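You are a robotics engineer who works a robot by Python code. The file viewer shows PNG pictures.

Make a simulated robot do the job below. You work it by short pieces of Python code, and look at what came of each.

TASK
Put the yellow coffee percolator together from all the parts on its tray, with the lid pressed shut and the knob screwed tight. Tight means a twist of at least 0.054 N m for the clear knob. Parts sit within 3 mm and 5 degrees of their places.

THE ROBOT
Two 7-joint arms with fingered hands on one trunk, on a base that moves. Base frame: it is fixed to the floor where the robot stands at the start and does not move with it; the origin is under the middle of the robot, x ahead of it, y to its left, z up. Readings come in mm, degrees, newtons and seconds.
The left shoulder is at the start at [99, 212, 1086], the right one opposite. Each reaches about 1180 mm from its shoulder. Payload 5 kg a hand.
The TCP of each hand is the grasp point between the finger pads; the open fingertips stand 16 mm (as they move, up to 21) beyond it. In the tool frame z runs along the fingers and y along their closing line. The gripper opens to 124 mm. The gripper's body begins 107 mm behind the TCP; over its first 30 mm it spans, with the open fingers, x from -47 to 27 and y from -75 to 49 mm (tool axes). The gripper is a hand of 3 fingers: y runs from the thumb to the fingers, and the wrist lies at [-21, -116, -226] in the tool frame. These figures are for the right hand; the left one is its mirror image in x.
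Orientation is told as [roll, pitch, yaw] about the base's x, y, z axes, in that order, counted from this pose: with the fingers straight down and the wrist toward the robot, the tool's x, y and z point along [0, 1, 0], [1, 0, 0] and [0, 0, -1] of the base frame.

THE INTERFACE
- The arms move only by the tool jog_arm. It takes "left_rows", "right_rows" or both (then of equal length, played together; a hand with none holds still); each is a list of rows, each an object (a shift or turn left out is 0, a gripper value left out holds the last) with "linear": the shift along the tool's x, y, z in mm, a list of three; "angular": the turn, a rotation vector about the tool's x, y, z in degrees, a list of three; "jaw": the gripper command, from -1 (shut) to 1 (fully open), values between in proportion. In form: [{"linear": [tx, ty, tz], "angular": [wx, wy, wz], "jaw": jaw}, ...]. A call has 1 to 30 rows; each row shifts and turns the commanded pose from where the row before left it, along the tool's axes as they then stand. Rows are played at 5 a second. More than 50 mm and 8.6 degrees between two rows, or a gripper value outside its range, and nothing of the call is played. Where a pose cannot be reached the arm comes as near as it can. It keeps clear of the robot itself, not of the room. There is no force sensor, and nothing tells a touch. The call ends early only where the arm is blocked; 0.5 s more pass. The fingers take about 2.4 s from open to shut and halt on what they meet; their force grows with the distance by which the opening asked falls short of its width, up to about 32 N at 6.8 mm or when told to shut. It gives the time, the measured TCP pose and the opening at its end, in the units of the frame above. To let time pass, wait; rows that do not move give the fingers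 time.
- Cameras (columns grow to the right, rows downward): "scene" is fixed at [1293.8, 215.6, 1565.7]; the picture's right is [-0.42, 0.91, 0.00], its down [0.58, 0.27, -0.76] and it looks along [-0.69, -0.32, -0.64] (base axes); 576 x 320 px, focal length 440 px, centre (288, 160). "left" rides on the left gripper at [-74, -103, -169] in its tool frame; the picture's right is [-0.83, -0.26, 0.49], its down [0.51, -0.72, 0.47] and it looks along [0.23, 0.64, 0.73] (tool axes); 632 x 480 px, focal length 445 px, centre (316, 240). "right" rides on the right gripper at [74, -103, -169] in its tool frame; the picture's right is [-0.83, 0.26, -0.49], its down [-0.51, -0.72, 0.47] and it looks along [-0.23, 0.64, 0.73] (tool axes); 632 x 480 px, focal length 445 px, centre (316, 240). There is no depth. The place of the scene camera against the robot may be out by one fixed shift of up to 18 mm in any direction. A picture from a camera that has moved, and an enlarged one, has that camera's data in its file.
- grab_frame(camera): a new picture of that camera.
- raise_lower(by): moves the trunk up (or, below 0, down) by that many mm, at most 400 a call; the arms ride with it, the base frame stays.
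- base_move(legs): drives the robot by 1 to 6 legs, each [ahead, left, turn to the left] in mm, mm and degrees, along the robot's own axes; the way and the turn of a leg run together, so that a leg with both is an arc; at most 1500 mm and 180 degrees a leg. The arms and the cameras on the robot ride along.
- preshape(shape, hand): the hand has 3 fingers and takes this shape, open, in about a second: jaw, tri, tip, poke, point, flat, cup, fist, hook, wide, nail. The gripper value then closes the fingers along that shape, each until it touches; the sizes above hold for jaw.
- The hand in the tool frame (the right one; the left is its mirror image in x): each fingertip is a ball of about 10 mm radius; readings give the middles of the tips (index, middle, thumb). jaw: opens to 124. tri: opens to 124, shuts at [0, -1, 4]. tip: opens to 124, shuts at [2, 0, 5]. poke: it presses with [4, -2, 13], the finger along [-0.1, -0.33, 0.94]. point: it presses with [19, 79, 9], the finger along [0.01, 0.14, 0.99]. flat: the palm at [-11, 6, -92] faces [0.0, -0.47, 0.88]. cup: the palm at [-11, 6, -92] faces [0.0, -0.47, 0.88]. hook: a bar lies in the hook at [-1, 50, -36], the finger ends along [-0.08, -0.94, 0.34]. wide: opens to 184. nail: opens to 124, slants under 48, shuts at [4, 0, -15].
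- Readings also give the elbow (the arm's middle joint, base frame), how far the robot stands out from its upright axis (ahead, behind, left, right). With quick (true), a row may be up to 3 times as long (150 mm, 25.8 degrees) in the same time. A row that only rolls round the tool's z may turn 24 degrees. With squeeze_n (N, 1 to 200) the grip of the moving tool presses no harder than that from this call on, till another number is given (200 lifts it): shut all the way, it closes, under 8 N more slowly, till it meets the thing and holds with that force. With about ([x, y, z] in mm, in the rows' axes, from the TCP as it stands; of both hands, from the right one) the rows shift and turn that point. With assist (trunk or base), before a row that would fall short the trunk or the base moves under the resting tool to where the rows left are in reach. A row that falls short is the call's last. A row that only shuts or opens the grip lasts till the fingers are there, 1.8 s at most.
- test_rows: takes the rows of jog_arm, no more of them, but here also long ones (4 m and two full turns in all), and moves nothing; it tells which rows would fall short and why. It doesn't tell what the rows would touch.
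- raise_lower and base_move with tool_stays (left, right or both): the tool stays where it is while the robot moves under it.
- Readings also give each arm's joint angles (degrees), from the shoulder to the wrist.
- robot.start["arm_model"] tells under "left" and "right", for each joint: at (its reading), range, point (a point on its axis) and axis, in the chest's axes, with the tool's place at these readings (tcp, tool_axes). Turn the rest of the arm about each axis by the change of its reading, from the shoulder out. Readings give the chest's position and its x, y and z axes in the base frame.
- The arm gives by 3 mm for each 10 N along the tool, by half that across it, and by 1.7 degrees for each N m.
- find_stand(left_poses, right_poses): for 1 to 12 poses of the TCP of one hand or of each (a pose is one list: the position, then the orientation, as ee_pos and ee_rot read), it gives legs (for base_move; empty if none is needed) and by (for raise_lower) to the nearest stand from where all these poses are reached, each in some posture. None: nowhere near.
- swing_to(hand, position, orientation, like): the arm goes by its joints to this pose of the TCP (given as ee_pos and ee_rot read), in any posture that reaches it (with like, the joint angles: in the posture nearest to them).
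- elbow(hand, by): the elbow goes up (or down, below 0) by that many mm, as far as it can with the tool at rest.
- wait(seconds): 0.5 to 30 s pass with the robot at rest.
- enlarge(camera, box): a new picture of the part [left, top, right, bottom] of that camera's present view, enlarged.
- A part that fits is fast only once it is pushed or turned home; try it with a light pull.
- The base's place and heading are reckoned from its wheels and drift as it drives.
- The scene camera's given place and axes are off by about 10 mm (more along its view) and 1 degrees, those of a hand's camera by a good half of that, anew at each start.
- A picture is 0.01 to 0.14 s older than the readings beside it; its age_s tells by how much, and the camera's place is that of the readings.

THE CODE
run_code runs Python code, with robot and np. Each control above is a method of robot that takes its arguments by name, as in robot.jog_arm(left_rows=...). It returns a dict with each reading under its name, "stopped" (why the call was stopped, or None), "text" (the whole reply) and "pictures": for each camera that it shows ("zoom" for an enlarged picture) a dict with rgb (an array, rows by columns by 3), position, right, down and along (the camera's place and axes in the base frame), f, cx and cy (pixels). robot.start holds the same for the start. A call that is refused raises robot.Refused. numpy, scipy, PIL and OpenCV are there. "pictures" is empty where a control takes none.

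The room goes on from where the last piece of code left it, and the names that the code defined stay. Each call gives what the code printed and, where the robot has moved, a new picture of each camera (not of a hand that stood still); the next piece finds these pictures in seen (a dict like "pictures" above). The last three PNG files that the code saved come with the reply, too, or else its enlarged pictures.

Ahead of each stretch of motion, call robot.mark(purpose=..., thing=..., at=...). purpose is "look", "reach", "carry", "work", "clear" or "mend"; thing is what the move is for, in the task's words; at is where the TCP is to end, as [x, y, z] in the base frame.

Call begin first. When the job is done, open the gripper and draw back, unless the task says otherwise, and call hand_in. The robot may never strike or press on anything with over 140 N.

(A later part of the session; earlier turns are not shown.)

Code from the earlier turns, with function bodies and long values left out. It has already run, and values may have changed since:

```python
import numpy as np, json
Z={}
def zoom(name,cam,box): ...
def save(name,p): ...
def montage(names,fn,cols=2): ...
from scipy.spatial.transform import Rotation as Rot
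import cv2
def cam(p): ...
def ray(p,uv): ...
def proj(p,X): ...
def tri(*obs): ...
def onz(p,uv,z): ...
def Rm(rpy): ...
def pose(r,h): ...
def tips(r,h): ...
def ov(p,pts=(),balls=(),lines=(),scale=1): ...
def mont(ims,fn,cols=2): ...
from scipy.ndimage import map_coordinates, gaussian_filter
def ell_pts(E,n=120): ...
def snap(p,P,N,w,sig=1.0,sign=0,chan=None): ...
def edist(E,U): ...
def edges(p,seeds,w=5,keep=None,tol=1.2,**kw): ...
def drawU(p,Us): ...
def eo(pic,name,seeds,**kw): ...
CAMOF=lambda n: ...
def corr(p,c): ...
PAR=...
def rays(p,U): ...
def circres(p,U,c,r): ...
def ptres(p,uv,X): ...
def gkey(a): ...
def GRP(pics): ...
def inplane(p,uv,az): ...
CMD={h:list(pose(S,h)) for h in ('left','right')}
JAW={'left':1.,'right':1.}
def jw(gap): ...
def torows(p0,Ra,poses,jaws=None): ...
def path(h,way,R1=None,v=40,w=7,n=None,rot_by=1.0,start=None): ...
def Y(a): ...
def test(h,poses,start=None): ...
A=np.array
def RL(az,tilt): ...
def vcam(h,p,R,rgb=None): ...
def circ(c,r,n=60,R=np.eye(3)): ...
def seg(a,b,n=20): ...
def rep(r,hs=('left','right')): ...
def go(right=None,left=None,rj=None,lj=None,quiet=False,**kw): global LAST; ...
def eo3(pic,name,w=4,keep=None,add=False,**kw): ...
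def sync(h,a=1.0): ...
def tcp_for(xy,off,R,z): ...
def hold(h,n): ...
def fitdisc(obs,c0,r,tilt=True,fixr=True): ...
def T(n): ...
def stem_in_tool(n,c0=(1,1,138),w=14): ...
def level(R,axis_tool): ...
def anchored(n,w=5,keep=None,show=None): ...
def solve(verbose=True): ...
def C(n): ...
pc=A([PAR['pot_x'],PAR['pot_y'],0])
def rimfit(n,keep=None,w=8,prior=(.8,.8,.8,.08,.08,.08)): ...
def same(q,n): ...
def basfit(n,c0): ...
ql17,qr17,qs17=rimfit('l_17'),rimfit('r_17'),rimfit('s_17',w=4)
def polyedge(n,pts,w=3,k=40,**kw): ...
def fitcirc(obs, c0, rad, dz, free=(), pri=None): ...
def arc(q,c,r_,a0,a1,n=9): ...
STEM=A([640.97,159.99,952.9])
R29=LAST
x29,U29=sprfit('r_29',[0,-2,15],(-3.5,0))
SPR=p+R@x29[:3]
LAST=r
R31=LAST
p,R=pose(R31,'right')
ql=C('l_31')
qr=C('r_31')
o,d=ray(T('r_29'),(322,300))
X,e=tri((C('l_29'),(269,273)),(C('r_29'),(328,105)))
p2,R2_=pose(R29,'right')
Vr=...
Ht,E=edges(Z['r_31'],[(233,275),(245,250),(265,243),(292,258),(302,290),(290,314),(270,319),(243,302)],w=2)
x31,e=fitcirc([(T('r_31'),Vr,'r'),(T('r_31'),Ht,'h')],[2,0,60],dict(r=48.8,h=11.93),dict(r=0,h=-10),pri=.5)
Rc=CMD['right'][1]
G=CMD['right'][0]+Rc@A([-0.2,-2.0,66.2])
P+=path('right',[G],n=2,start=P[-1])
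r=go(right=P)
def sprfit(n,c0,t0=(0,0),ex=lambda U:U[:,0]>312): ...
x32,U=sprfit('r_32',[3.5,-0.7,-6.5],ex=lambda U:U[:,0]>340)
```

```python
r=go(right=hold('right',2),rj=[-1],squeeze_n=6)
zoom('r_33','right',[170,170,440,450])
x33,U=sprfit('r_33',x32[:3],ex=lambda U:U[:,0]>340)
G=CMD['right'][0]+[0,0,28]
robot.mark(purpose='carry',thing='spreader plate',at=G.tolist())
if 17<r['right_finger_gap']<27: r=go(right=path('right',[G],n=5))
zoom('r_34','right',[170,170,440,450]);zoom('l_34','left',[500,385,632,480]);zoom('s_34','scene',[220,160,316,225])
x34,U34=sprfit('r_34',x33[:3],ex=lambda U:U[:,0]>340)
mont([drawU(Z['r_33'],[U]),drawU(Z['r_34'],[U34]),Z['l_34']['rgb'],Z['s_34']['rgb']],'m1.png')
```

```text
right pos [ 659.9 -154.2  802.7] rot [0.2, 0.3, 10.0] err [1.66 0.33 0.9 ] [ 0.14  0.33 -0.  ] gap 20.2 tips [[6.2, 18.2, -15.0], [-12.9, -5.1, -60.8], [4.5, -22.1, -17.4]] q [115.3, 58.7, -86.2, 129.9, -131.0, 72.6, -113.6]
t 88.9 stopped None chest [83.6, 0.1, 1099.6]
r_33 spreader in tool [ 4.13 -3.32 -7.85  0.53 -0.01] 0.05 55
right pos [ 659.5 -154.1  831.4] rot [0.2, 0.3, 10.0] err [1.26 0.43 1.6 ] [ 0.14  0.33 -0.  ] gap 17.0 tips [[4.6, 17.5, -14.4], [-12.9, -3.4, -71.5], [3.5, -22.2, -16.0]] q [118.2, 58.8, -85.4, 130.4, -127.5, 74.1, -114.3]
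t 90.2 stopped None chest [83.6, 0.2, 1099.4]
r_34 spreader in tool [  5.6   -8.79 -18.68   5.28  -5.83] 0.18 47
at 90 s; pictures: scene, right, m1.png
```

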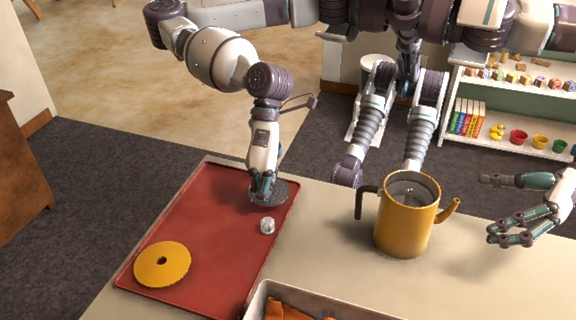

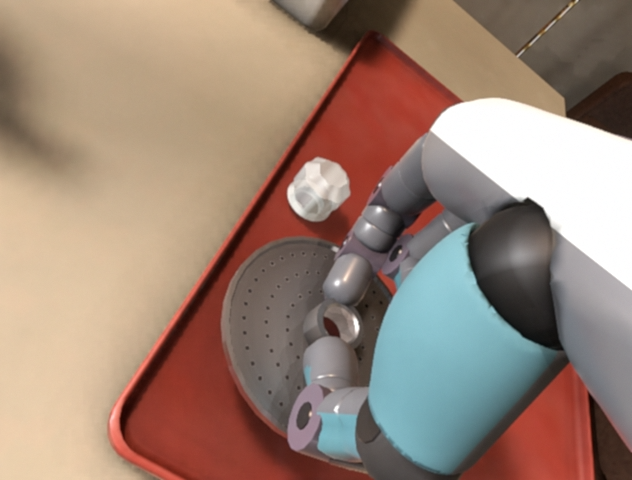

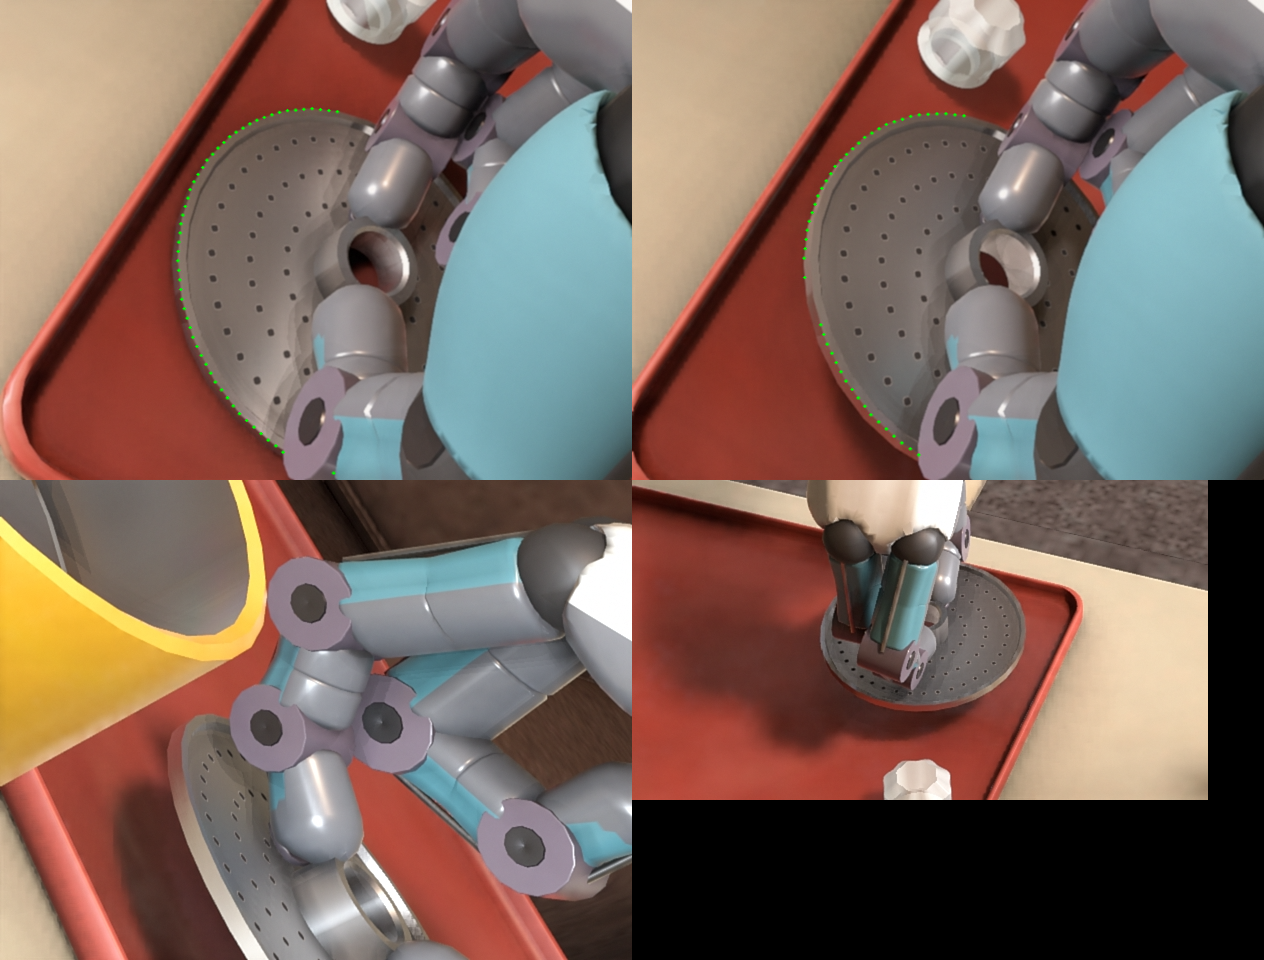

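```python
R34=LAST
zoom('r_34b','right',[205,225,405,440]);zoom('r_34h','right',[285,280,385,365])
im=[(255*(np.asarray(Z[k]['rgb'])/255.)**.7).astype(np.uint8) for k in ('r_34b','r_34h')]
mont(im,'m1.png')
```

```text
at 90 s; pictures: m1.png
```

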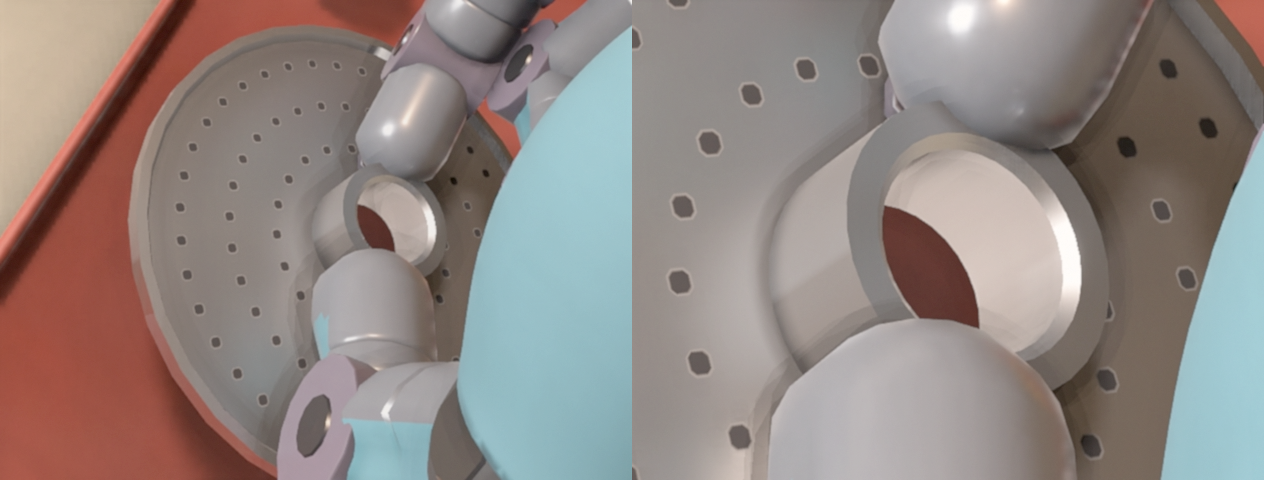

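```python
from scipy import ndimage as ndi
def dots(n,sig=2.0,th=9,amin=8,amax=200):
    g=np.asarray(Z[n]['rgb']).astype(float).mean(2);d=ndi.median_filter(g,size=int(sig*8)|1)-gaussian_filter(g,.7);L,k=ndi.label(d>th);out=[]
    for i,sl in enumerate(ndi.find_objects(L)):
        m=L[sl]==i+1;h,w=m.shape
        if amin<m.sum()<amax and max(h,w)<1.9*min(h,w) and m.mean()>.55:
            cy,cx=ndi.center_of_mass(d[sl]*m);out.append((cx+sl[1].start+.5,cy+sl[0].start+.5))
    return A(out)
D=dots('r_31');X=A([onz(T('r_31'),u_,x31[2]+2.7) for u_ in D]);rr=np.linalg.norm(X[:,:2]-x31[:2],axis=1);print(np.sort(rr).round(1))
D2=dots('r_34b',sig=2.5)
mont([drawU(Z['r_31'],[D]),drawU(Z['r_34b'],[D2])],'m1.png')
```

```text
[  7.4  19.4  19.5  19.6  19.6  19.7  19.7  19.7  19.8  20.   20.   20.1  20.2  20.3  20.4  20.5  20.6  20.6  20.7  26.3  29.4  29.5  29.5  29.5
  29.5  29.6  29.7  29.7  29.7  29.7  29.8  29.9  29.9  30.   30.   30.2  30.4  30.6  30.6  30.6  30.6  30.7  30.7  39.4  39.5  39.5  39.5  39.6
  39.6  39.6  39.6  39.7  39.7  39.7  39.7  39.7  39.7  39.9  40.   40.   40.2  40.3  40.4  40.4  40.5  40.5  40.6  40.7  40.7  40.8  40.8  46.6
  49.3  49.9  76.2  77.6  86.2  87.7  93.   93.1  96.5  98.6 101.5 103.8 104.2 110.5 110.6 114.7 115.3 116.5 132.1 135.9 140.4 142.8 154.4 171.3
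 186.6 192.1 213.7 227.1 232.6 233.1 239.7 296.9]
at 90 s; pictures: m1.png
```

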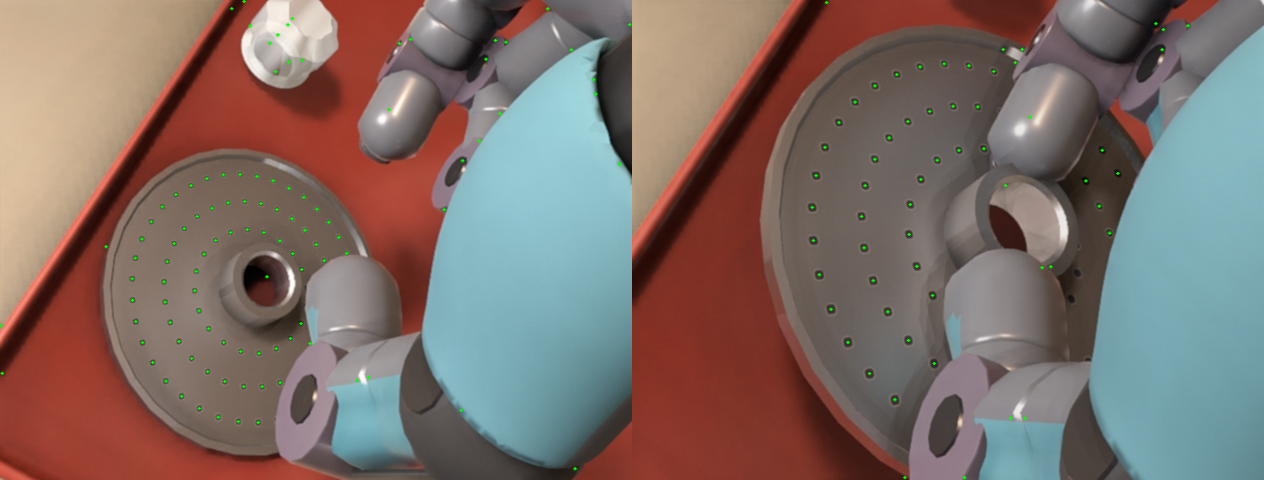

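```python
ok=(rr>18)&(rr<42)&(np.abs(rr-np.round(rr,-1))<1.2)
xd,e=fitcirc([(T('r_31'),Vr,'r')]+[(T('r_31'),D[ok&(np.round(rr,-1)==k)],k) for k in (20,30,40)],x31[:3],{'r':48.8,20:20,30:30,40:40},{'r':0,20:1.5,30:1.5,40:1.5},free=[('r',20),('r',30),('r',40),('z',20),('z',30),('z',40)],pri=.5);print(xd,e)
RAD={k:k+v for k,v in zip((20,30,40),xd[5:8])};DZ={k:1.5+v for k,v in zip((20,30,40),xd[8:11])}
def dotfit(n,x0,sig=2.5):
    D=dots(n,sig=sig);q=T(n);x=A(x0,float)
    for th in (3.5,2,1,.6):
        R=Rot.from_rotvec(np.radians([x[3],x[4],0])).as_matrix();o,Dd=rays(q,D);o=R.T@(o-x[:3]);Dd=Dd@R
        X=o+Dd*((DZ[30]-o[2])/Dd[:,2])[:,None];r_=np.linalg.norm(X[:,:2],axis=1)
        obs=[(q,D[np.abs(r_-RAD[k])<th],k) for k in RAD]
        x,e=fitcirc(obs,x[:3],RAD,DZ,pri=1e-3)
    print(n,'pose in tool',x,e,[len(o[1]) for o in obs]);return x
x34=dotfit('r_34b',[4,-3,-8,2,-5])
Rs=Rot.from_rotvec(np.radians([x34[3],x34[4],0])).as_matrix()
mont([ov(T('r_34b'),lines=[circ(x34[:3],48.8,R=Rs),circ(x34[:3]+Rs@[0,0,-10],11.9,R=Rs)])],'m1.png',cols=1)
p,R=pose(R34,'right');Rw=R@Rs;cw=p+R@x34[:3]
mont([ov(C(k),lines=[circ(cw,48.8,R=Rw),circ(cw+Rw@[0,0,-10],11.9,30,R=Rw)]) for k in ('l_34','s_34')],'m2.png')
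```

```text
[ 3.32 -2.64 59.41 -0.05  0.11 -0.02 -0.07 -0.1   0.11  0.1   0.1 ] 0.05
r_34b pose in tool [ 3.62 -3.24 -5.91  1.24  0.41] 0.04 [8, 16, 19]
at 90 s; pictures: m1.png, m2.png
```

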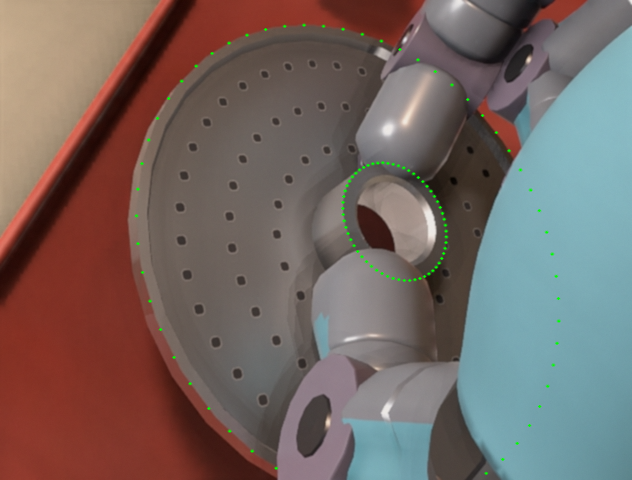

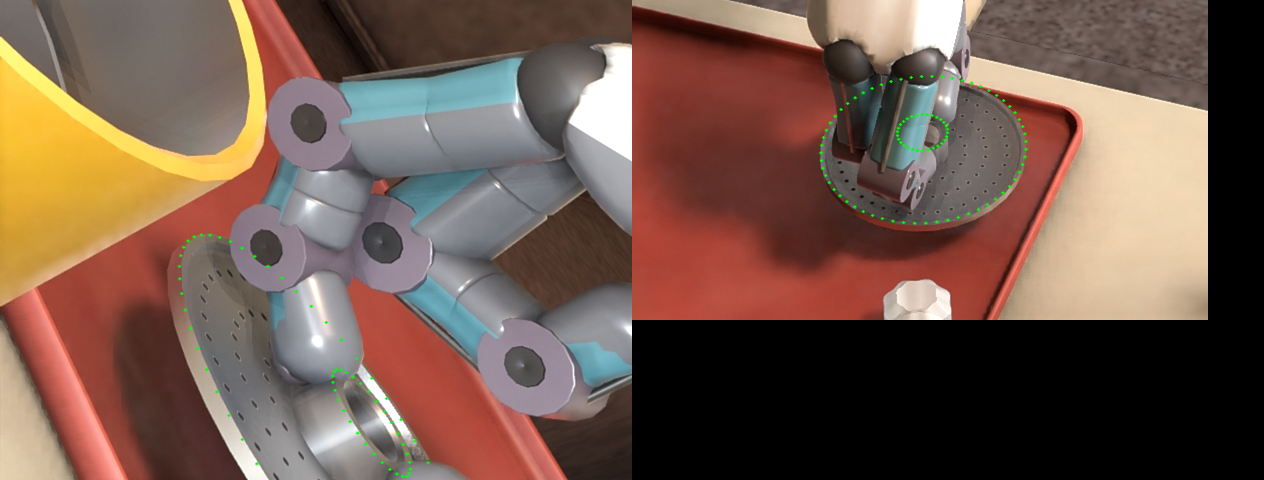

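```python
sync('right',0.5)
Rg=level(Y(10),Rs@[0,0,1])
G=A([STEM[0],STEM[1],970])-Rg@x34[:3]
p0=CMD['right'][0]
P=path('right',[p0+[0,10,55],[655,-90,965],[645,30,985],G+[0,-30,8],G],Rg,v=26)
robot.mark(purpose='carry',thing='spreader plate',at=G.tolist())
r=go(right=P)
R35=LAST
zoom('l_35','left',[420,210,632,440]);zoom('r_35','right',[205,225,405,440]);zoom('s_35','scene',[360,135,470,215]);zoom('r_35w','right',[140,200,440,480])
x35=dotfit('r_35',x34)
mont([Z[k]['rgb'] for k in ('l_35','r_35w','s_35')],'m1.png',cols=3)
```

```text
right pos [643.  157.3 964.3] rot [-0.5, -1.2, 10.1] err [-1.92  0.34  0.11] [-0.09  0.02  0.09] gap 16.8 tips [[4.6, 17.5, -14.4], [-12.9, -3.4, -71.5], [3.5, -22.2, -16.0]] q [132.4, 17.6, -82.9, 115.9, -119.0, 94.1, -94.2]
t 94.3 stopped None chest [84.2, -0.6, 1097.6]
r_35 pose in tool [ 3.71 -3.28 -5.92  1.27  0.76] 0.03 [9, 15, 19]
at 94 s; pictures: scene, right, m1.png
```

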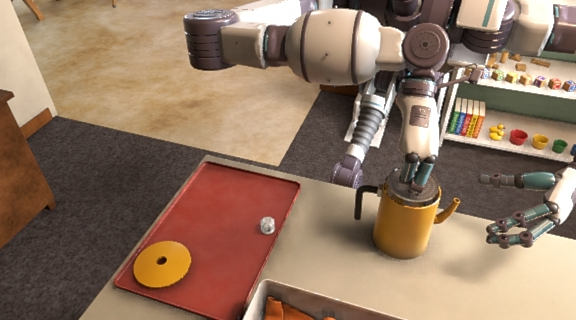

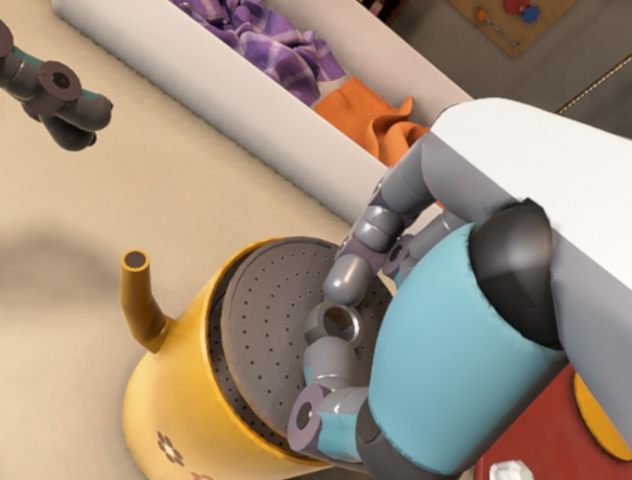

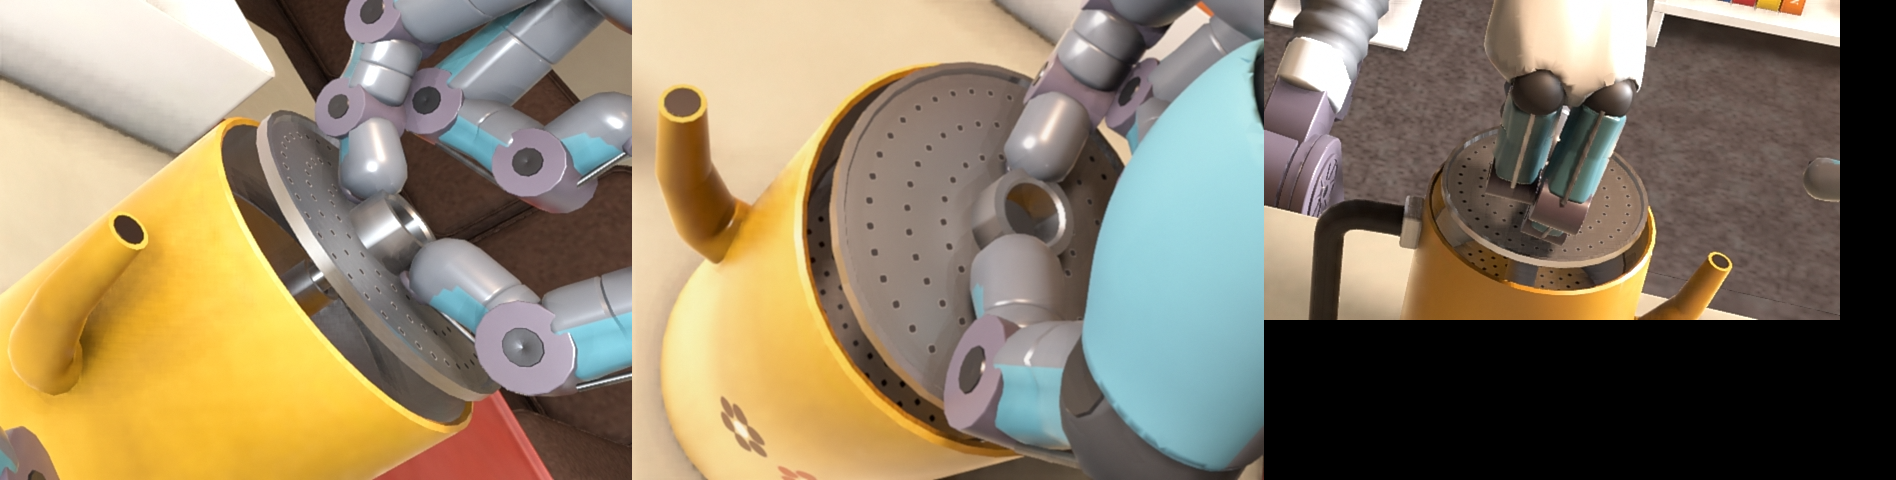

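```python
ql=rimfit('l_35',keep=lambda U:(U[:,0]<255)|(U[:,1]>U[:,0]*1.05-55));qs=same(qs17,'s_35');qs=same(rimfit('s_27',w=4),'s_35')
qr=rimfit('r_35w',keep=lambda U:(U[:,0]<300))
o,M=cam(T('r_35w'));o2,M2=cam(qr);Rt_=M2.T@M;pt=o2-Rt_@o;cw=pt+Rt_@x35[:3];print('hand cam: centre',cw,cw-STEM)
Rw=Rt_@Rot.from_rotvec(np.radians([x35[3],x35[4],0])).as_matrix();print('normal',Rw[:,2])
Lb=polyedge('l_35',[(257,135),(262,170),(290,225),(335,290),(395,355),(445,392),(475,401)]);Lt=polyedge('l_35',[(266,125),(273,165),(300,220),(345,285),(405,350),(450,384),(478,393)],w=2)
Sb=polyedge('s_35',[(177,190),(195,227),(235,255),(290,268),(345,259),(378,232)]);St=polyedge('s_35',[(230,131),(195,147),(178,177)],w=2,k=12);St2=polyedge('s_35',[(345,147),(372,172),(385,205)],w=2,k=12)
xx,e=fitcirc([(ql,Lb,'b'),(ql,Lt,'t'),(qs,Sb,'b'),(qs,St,'t'),(qs,St2,'t')],cw,dict(b=48.8,t=48.8),dict(b=-3.5,t=0),[('z','b'),('r','b'),('r','t')]);print('side+scene',xx,e,xx[:3]-STEM)
for nm,a,b in (('thumb IP',(521,347),(341,370)),):
    X,e=tri((ql,a),(qr,b));print(nm,X-pc,e,Rt_.T@(X-pt),'radius',48*((X-cam(ql)[0])@cam(ql)[1][2])/ql['f'])
mont([drawU(Z['l_35'],[Lb,Lt]),drawU(Z['s_35'],[Sb,St,St2]),ov(ql,lines=[circ(cw,48.8,R=Rw),circ(cw+Rw@[0,0,-10],11.9,30,R=Rw)])],'m1.png',cols=3)
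```

```text
l_35 shift [-0.89  3.98  3.84 -0.47 -0.15 -0.08] 65 0.1
s_27 shift [ 0.16 -0.82 -4.12 -0.05  0.06 -0.24] 105 0.08
r_35w shift [ 0.54  0.09  0.18  0.02 -0.    0.01] 49 0.05
hand cam: centre [638.93 160.68 969.17] [-2.04  0.69 16.27]
normal [-0.    0.01 -1.  ]
side+scene [639.25 160.9  968.32   0.52  -0.09  -0.76  -0.48   0.04] 0.11 [-1.72  0.91 15.42]
thumb IP [-48.13  -0.47 985.67] [0.3, 0.3] [ 11.26 -48.31 -23.38] radius 12.065428763555905
at 94 s; pictures: m1.png
```

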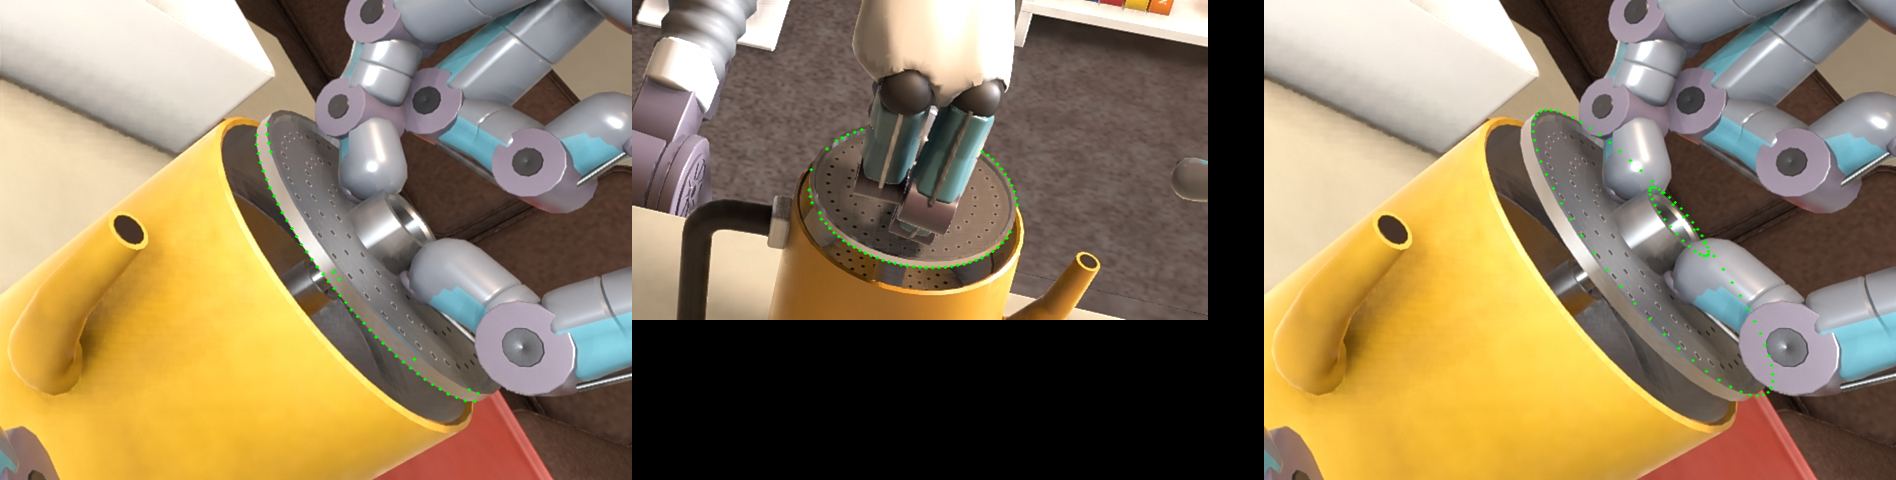

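```python
G=CMD['right'][0]+[1.7,-1.2,-18.5]
robot.mark(purpose='carry',thing='spreader plate',at=G.tolist())
p0=CMD['right'][0]
r=go(right=path('right',[p0+[1.7,-1.2,-6],G],n=5))
R36=LAST
zoom('l_36','left',[420,210,632,440]);zoom('r_36','right',[205,225,405,440]);zoom('s_36','scene',[360,135,470,215]);zoom('r_36w','right',[140,200,440,480]);zoom('l_36h','left',[475,280,575,380])
x36=dotfit('r_36',x35)
qr=rimfit('r_36w',keep=lambda U:(U[:,0]<400))
o,M=cam(T('r_36w'));o2,M2=cam(qr);Rt_=M2.T@M;pt=o2-Rt_@o;cw=pt+Rt_@x36[:3];print('hand cam: centre',cw,cw-STEM)
ql=same(ql,'l_36');Rw=Rt_@Rot.from_rotvec(np.radians([x36[3],x36[4],0])).as_matrix()
mont([Z['l_36']['rgb'],Z['r_36w']['rgb'],Z['s_36']['rgb'],ov(same(ql,'l_36h'),lines=[circ(cw+Rw@[0,0,-10],11.9,30,R=Rw)],pts=[STEM])],'m1.png',cols=2)
```

```text
right pos [645.1 156.8 943.6] rot [-0.2, -1.2, 10.0] err [-1.52  1.04 -2.09] [0.2  0.07 0.  ] gap 16.8 tips [[4.6, 17.5, -14.4], [-12.9, -3.4, -71.5], [3.5, -22.2, -16.0]] q [131.1, 18.0, -84.1, 116.4, -120.8, 93.1, -93.8]
t 95.6 stopped None chest [84.2, -0.6, 1097.6]
r_36 pose in tool [ 3.88 -3.34 -5.95  1.3   0.66] 0.03 [9, 16, 19]
r_36w shift [-0.93  0.37 -0.38 -0.   -0.02  0.01] 58 0.04
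hand cam: centre [640.95 158.98 950.79] [-0.02 -1.01 -2.11]
at 96 s; pictures: scene, right, m1.png
```

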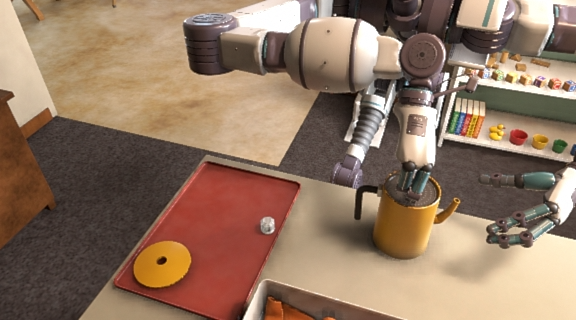

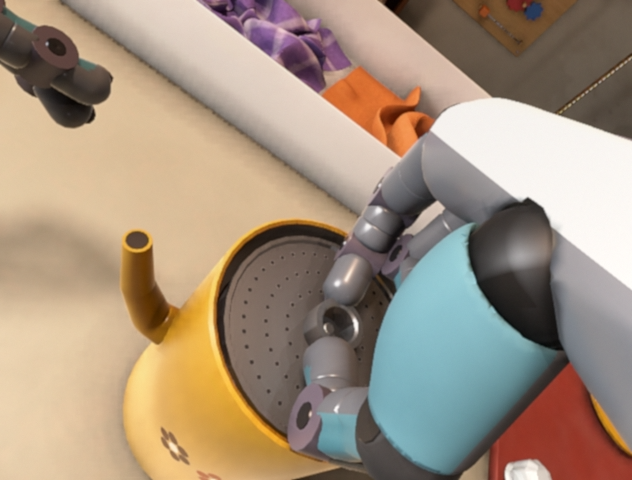

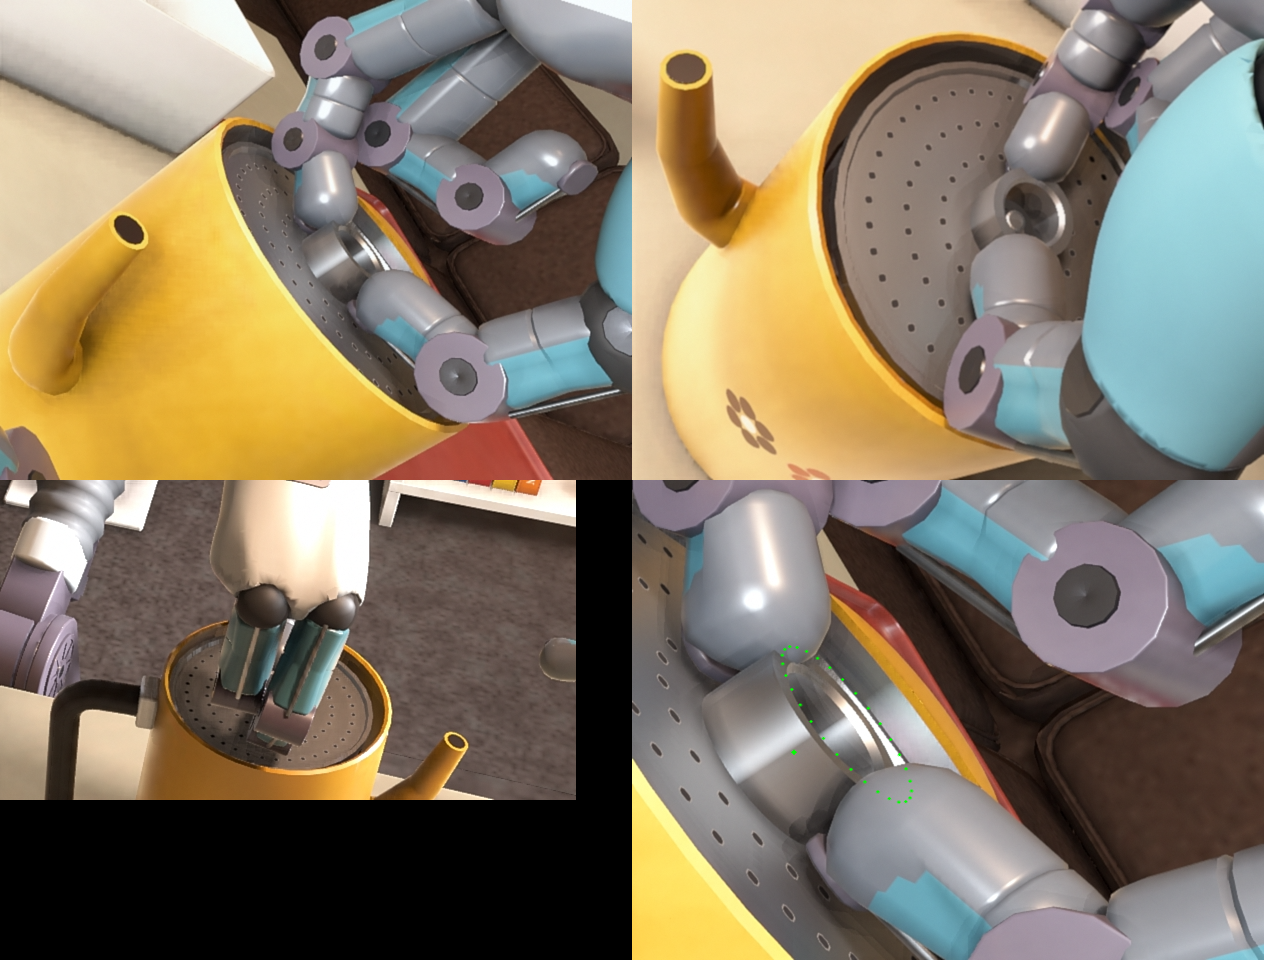

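```python
G=CMD['right'][0]+[0,0.3,-1.0]
robot.mark(purpose='clear',thing='spreader plate',at=G.tolist())
r=go(right=path('right',[G],n=1)+[(G,CMD['right'][1])]*3,rj=[None,None,jw(30)])
zoom('l_37','left',[430,260,570,425]);zoom('r_37','right',[205,225,405,440]);zoom('s_37','scene',[365,150,461,210])
mont([Z[k]['rgb'] for k in ('l_37','r_37','s_37')],'m1.png',cols=3)
```

```text
right pos [645.1 156.8 943.1] rot [-0.2, -1.1, 10.0] err [-1.52  0.74 -1.59] [ 0.18  0.17 -0.  ] gap 33.9 tips [[4.0, 25.1, -13.2], [-13.5, -3.3, -58.9], [2.8, -30.8, -16.1]] q [131.1, 18.0, -84.1, 116.3, -120.7, 93.1, -93.8]
t 97.3 stopped None chest [84.1, -0.6, 1097.6]
at 97 s; pictures: scene, right, m1.png
```

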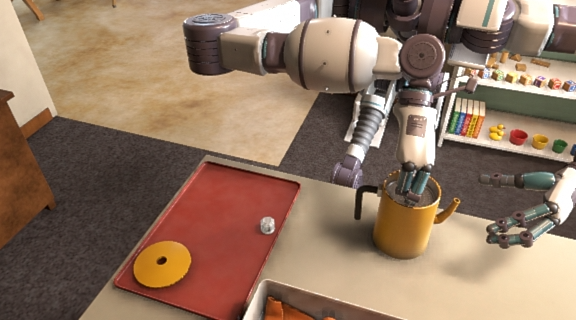

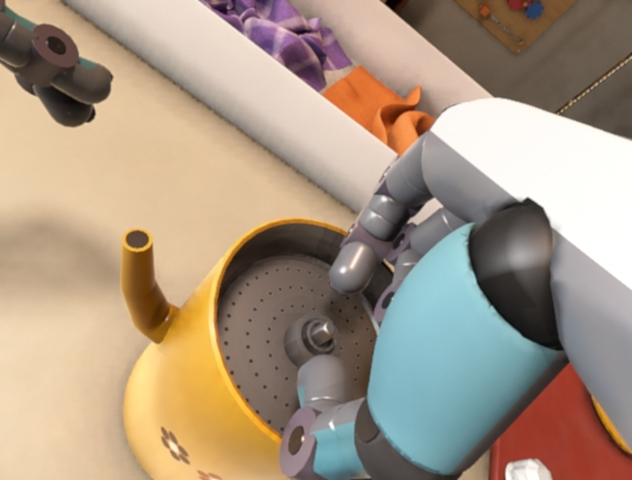

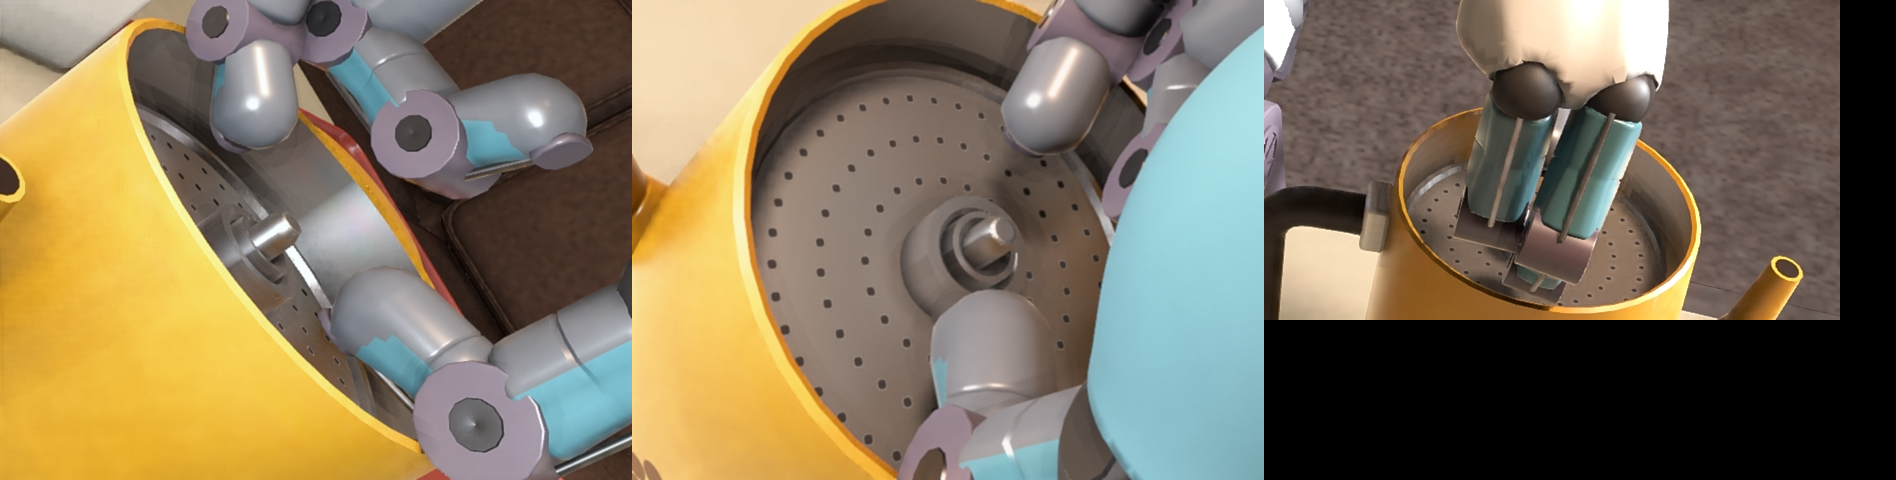

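```python
R37=LAST
x37=dotfit('r_37',x36+[0,0,17.5,0,0])
zoom('r_37w','right',[140,200,440,480]);qr=rimfit('r_37w',keep=lambda U:(U[:,0]<400))
o,M=cam(T('r_37w'));o2,M2=cam(qr);Rt_=M2.T@M;pt=o2-Rt_@o;cw=pt+Rt_@x37[:3];print('spreader rim centre',cw,cw-pc,'normal',(Rt_@Rot.from_rotvec(np.radians([x37[3],x37[4],0])).as_matrix())[:,2].round(3).tolist())
zoom('s_lid37','scene',[125,235,200,295]);zoom('s_knob37','scene',[245,208,293,240])
a=cv2.resize(np.asarray(Z['r_stem7']['rgb'])[20:420,320:620],None,fx=2.4,fy=2.4,interpolation=cv2.INTER_CUBIC)
b=cv2.resize(np.asarray(Z['r_lid']['rgb']),None,fx=2,fy=2,interpolation=cv2.INTER_CUBIC)
mont([a,b],'m1.png')
mont([Z[k]['rgb'] for k in ('s_lid37','s_knob37','r_knob16','r_knob4')],'m2.png')
```

```text
r_37 pose in tool [ 4.9  -5.01 10.32  1.3   0.35] 0.04 [11, 24, 26]
r_37w shift [-0.87  0.43  0.09  0.02  0.02  0.01] 56 0.05
spreader rim centre [639.68 159.6  933.58] [ -1.37  -1.21 933.58] normal [-0.003, 0.001, -1.0]
at 97 s; pictures: m2.png
```

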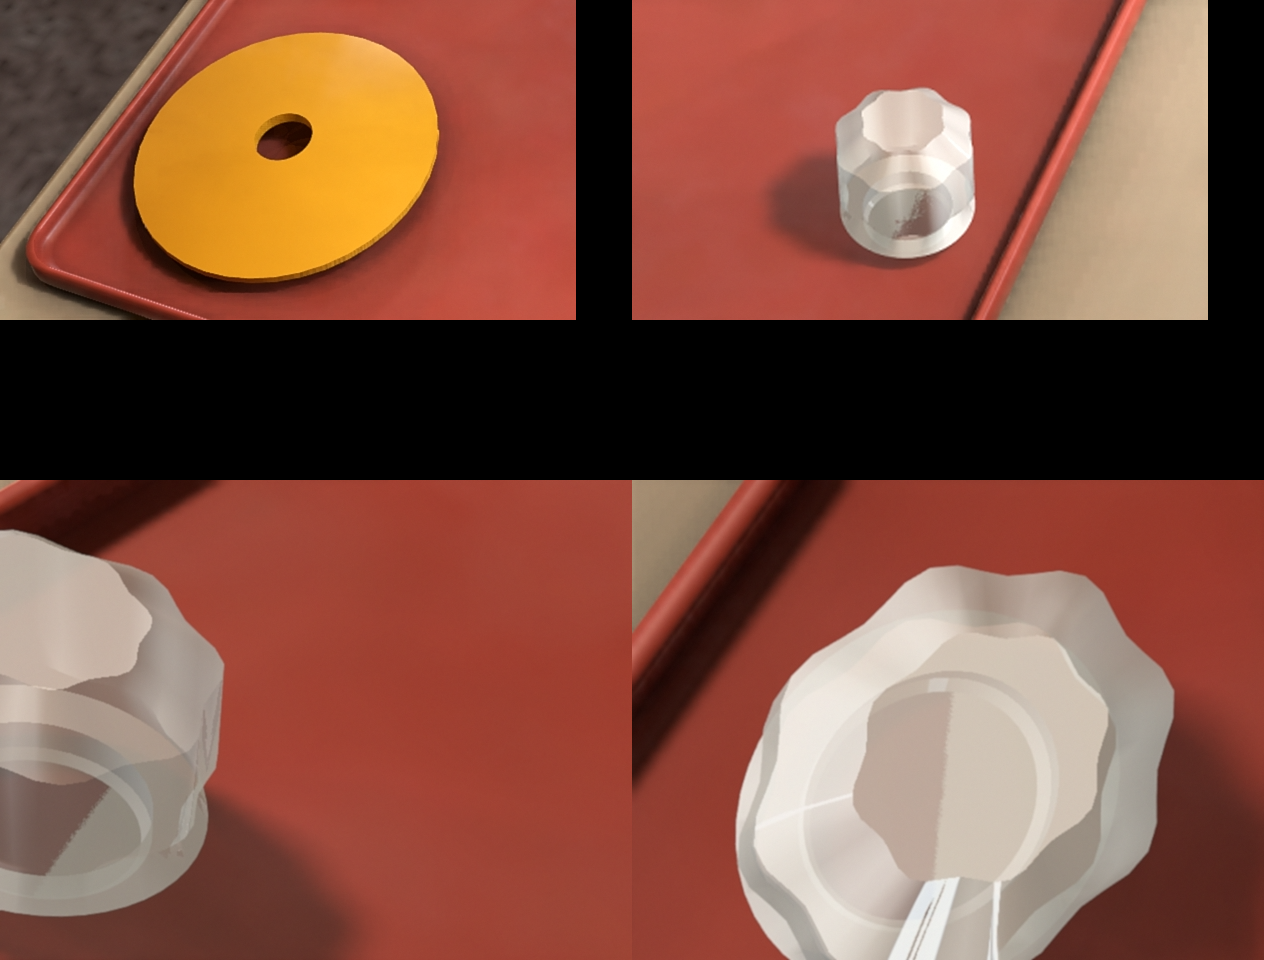

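View /workdir/runs/start0/m1.png

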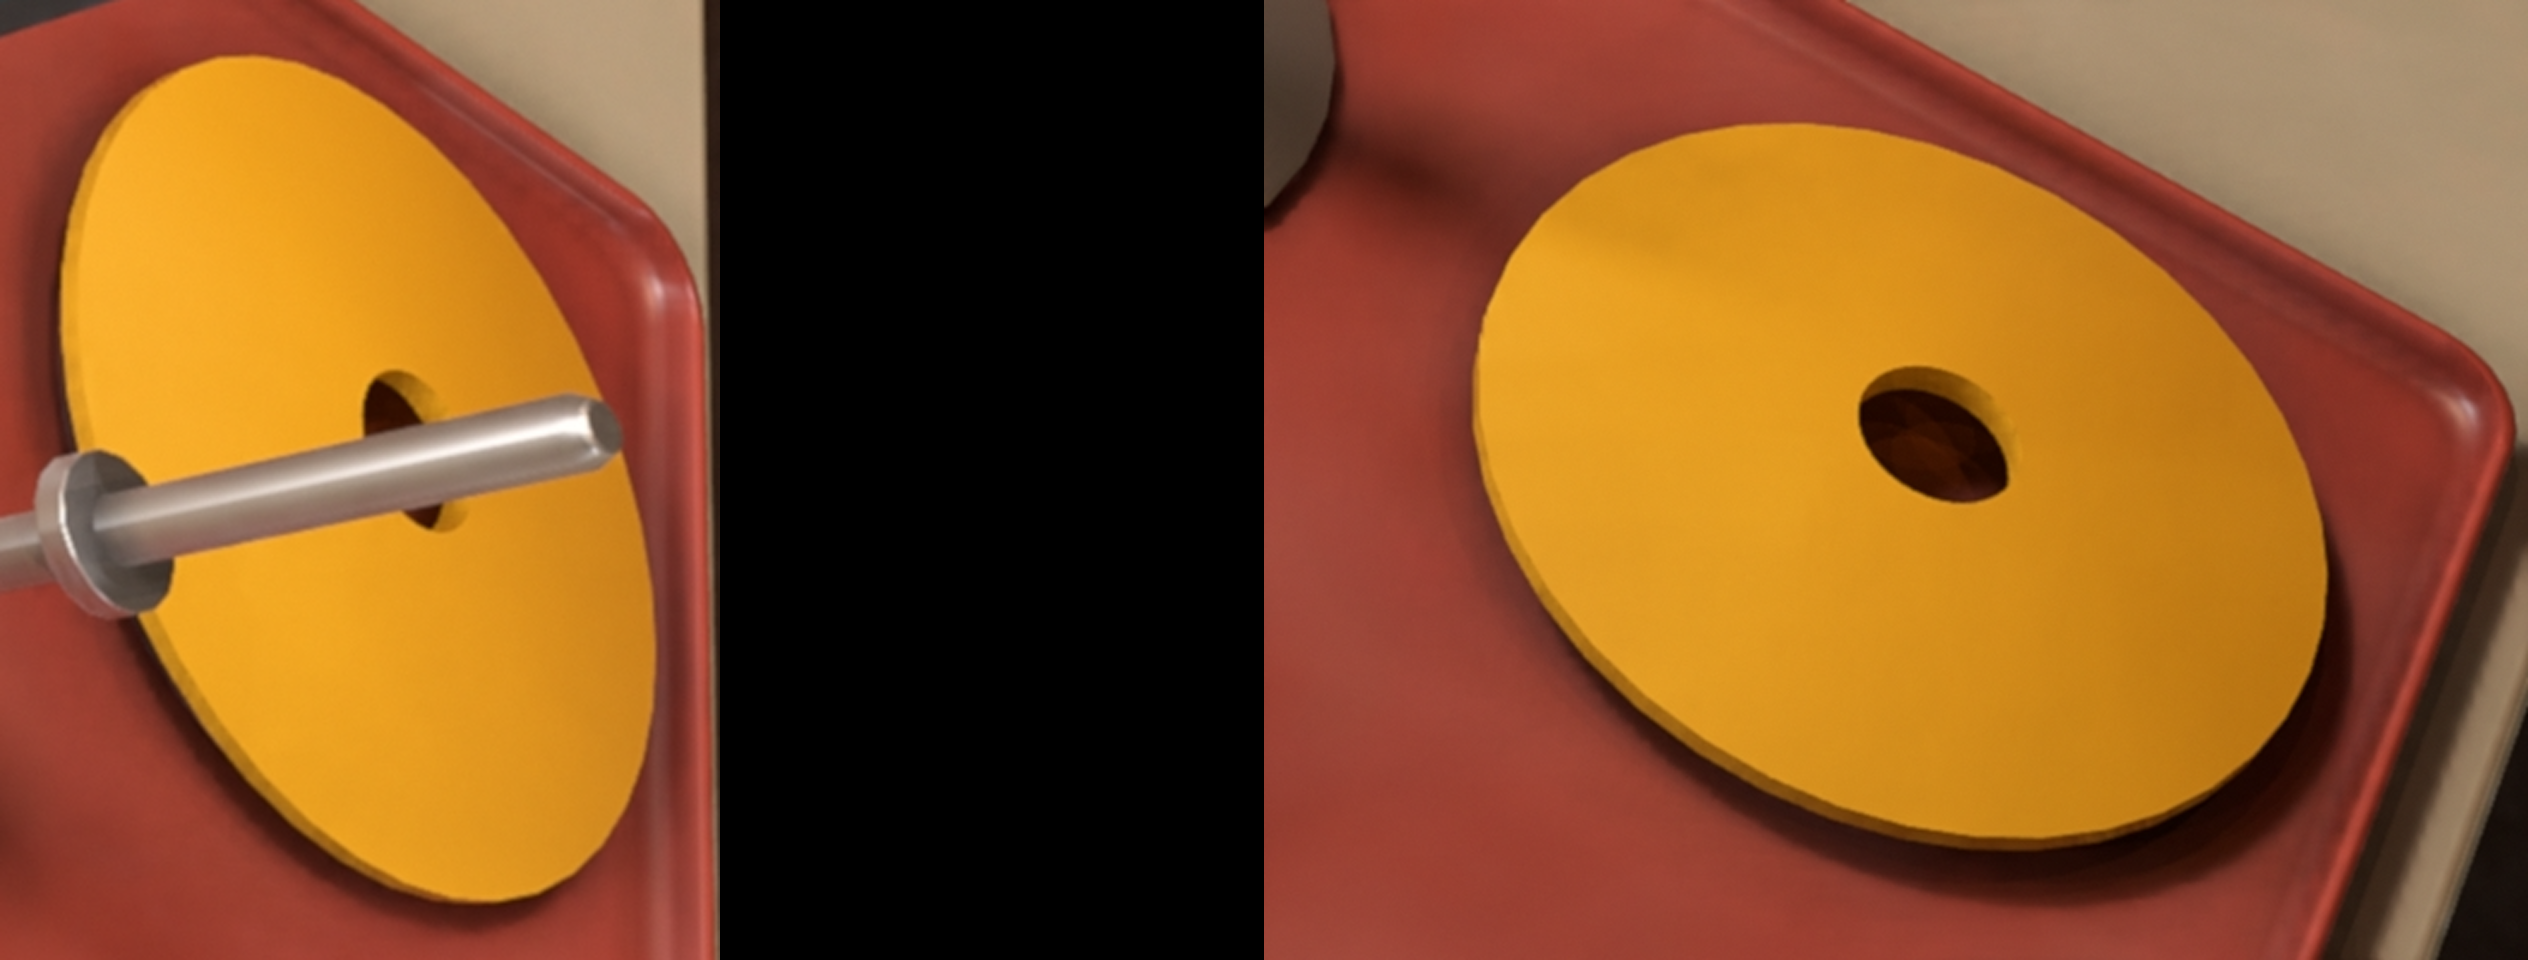

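```python
LID=A([PAR['lid_x'],PAR['lid_y']]);KN=A([PAR['knob_x'],PAR['knob_y']])
pre=[(A([*KN,880.]),Y(-8)),(A([*KN,828.]),Y(-8)),(A([*LID,870.]),Y(0))]
for y0 in (10,20):
    print(y0);test('right',pre+[(A([*LID,842.]),Y(y0))]+[(A([*LID,842.]),Y(y0-k)) for k in range(20,260,20)])
print('pot');test('right',[(A([641,161,990.]),Y(a)) for a in (10,30,50,70,90)])
test('right',[(A([641,161,990.]),Y(50-k)) for k in range(0,340,20)])
```

```text
10
right hand would fall short: row 13, 14, 15, 16 (row 13: joint 3, 6 at its end (1 is at the shoulder); short by 1.0 mm and 10.0 degrees; another posture of the arm reaches the last pose; with assist the robot looks for a place from which the rows are in reach)
right fingertips at the last pose, as now bent (base frame): [[898.0, -247.0, 856.0], [929.0, -258.0, 901.0], [934.0, -288.0, 858.0]]
20
right hand would fall short: row 14, 15, 16 (row 14: joint 3, 6 at its end (1 is at the shoulder); short by 1.0 mm and 19.0 degrees; the last pose is in reach with the trunk moved by -50.0 mm; with assist the robot looks for a place from which the rows are in reach)
right fingertips at the last pose, as now bent (base frame): [[895.0, -250.0, 856.0], [928.0, -256.0, 901.0], [938.0, -285.0, 858.0]]
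pot
right hand would fall short: row 5 (row 5: joint 7 at its end (1 is at the shoulder); short by 0.0 mm and 14.0 degrees; another posture of the arm reaches the last pose; with assist the robot looks for a place from which the rows are in reach)
right fingertips at the last pose, as now bent (base frame): [[636.0, 186.0, 1003.0], [653.0, 157.0, 1048.0], [637.0, 131.0, 1005.0]]
every row is in reach
right fingertips at the last pose, as now bent (base frame): [[636.0, 186.0, 1003.0], [653.0, 157.0, 1048.0], [637.0, 131.0, 1005.0]]
at 97 s; pictures: scene
```

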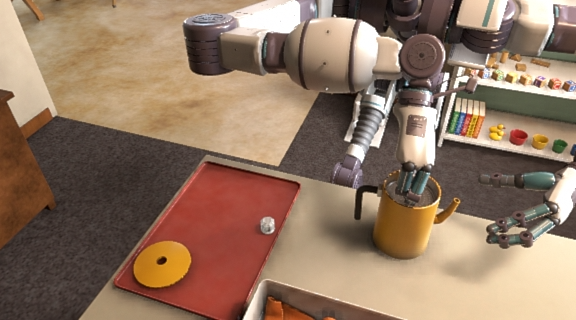

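```python
sync('right',0.5)
G=CMD['right'][0]+[0,-8,62]
robot.mark(purpose='clear',thing='spreader plate',at=G.tolist())
p0=CMD['right'][0]
r=go(right=path('right',[p0+[0,0,25],G],v=25),quiet=True)
zoom('r_38','right',[140,220,420,480]);zoom('l_38','left',[430,260,570,425]);zoom('s_38','scene',[365,160,461,220])
G=tcp_for(KN,(-0.4,1.3),Y(-8),878)
robot.mark(purpose='reach',thing='clear knob',at=G.tolist())
r=robot.preshape(shape='tri',hand='right');LAST=r;JAW['right']=1.
r=go(right=path('right',[[690,10,1005],G+[-6,16,55],G],Y(-8),v=36),rj=[jw(52)])
R39=LAST
zoom('r_39','right',[225,310,340,410]);zoom('l_39','left',[430,260,570,425]);zoom('s_39','scene',[365,160,461,220]);zoom('s_k39','scene',[235,185,307,245])
mont([Z[k]['rgb'] for k in ('r_38','r_39','l_39','s_39','s_k39')],'m1.png',cols=3)
```

```text
right pos [ 740.3 -111.4  878.6] rot [0.0, -0.2, -7.9] err [ 0.67 -0.6   0.6 ] [-0.03 -0.2   0.1 ] gap 51.8 tips [[11.6, 35.5, 5.2], [-13.4, 36.7, 4.8], [-0.4, -37.2, 4.3]] q [124.8, 45.6, -85.8, 118.8, -126.0, 87.1, -99.2]
t 102.5 stopped None chest [84.1, -0.6, 1097.9]
at 102 s; pictures: scene, right, m1.png
```

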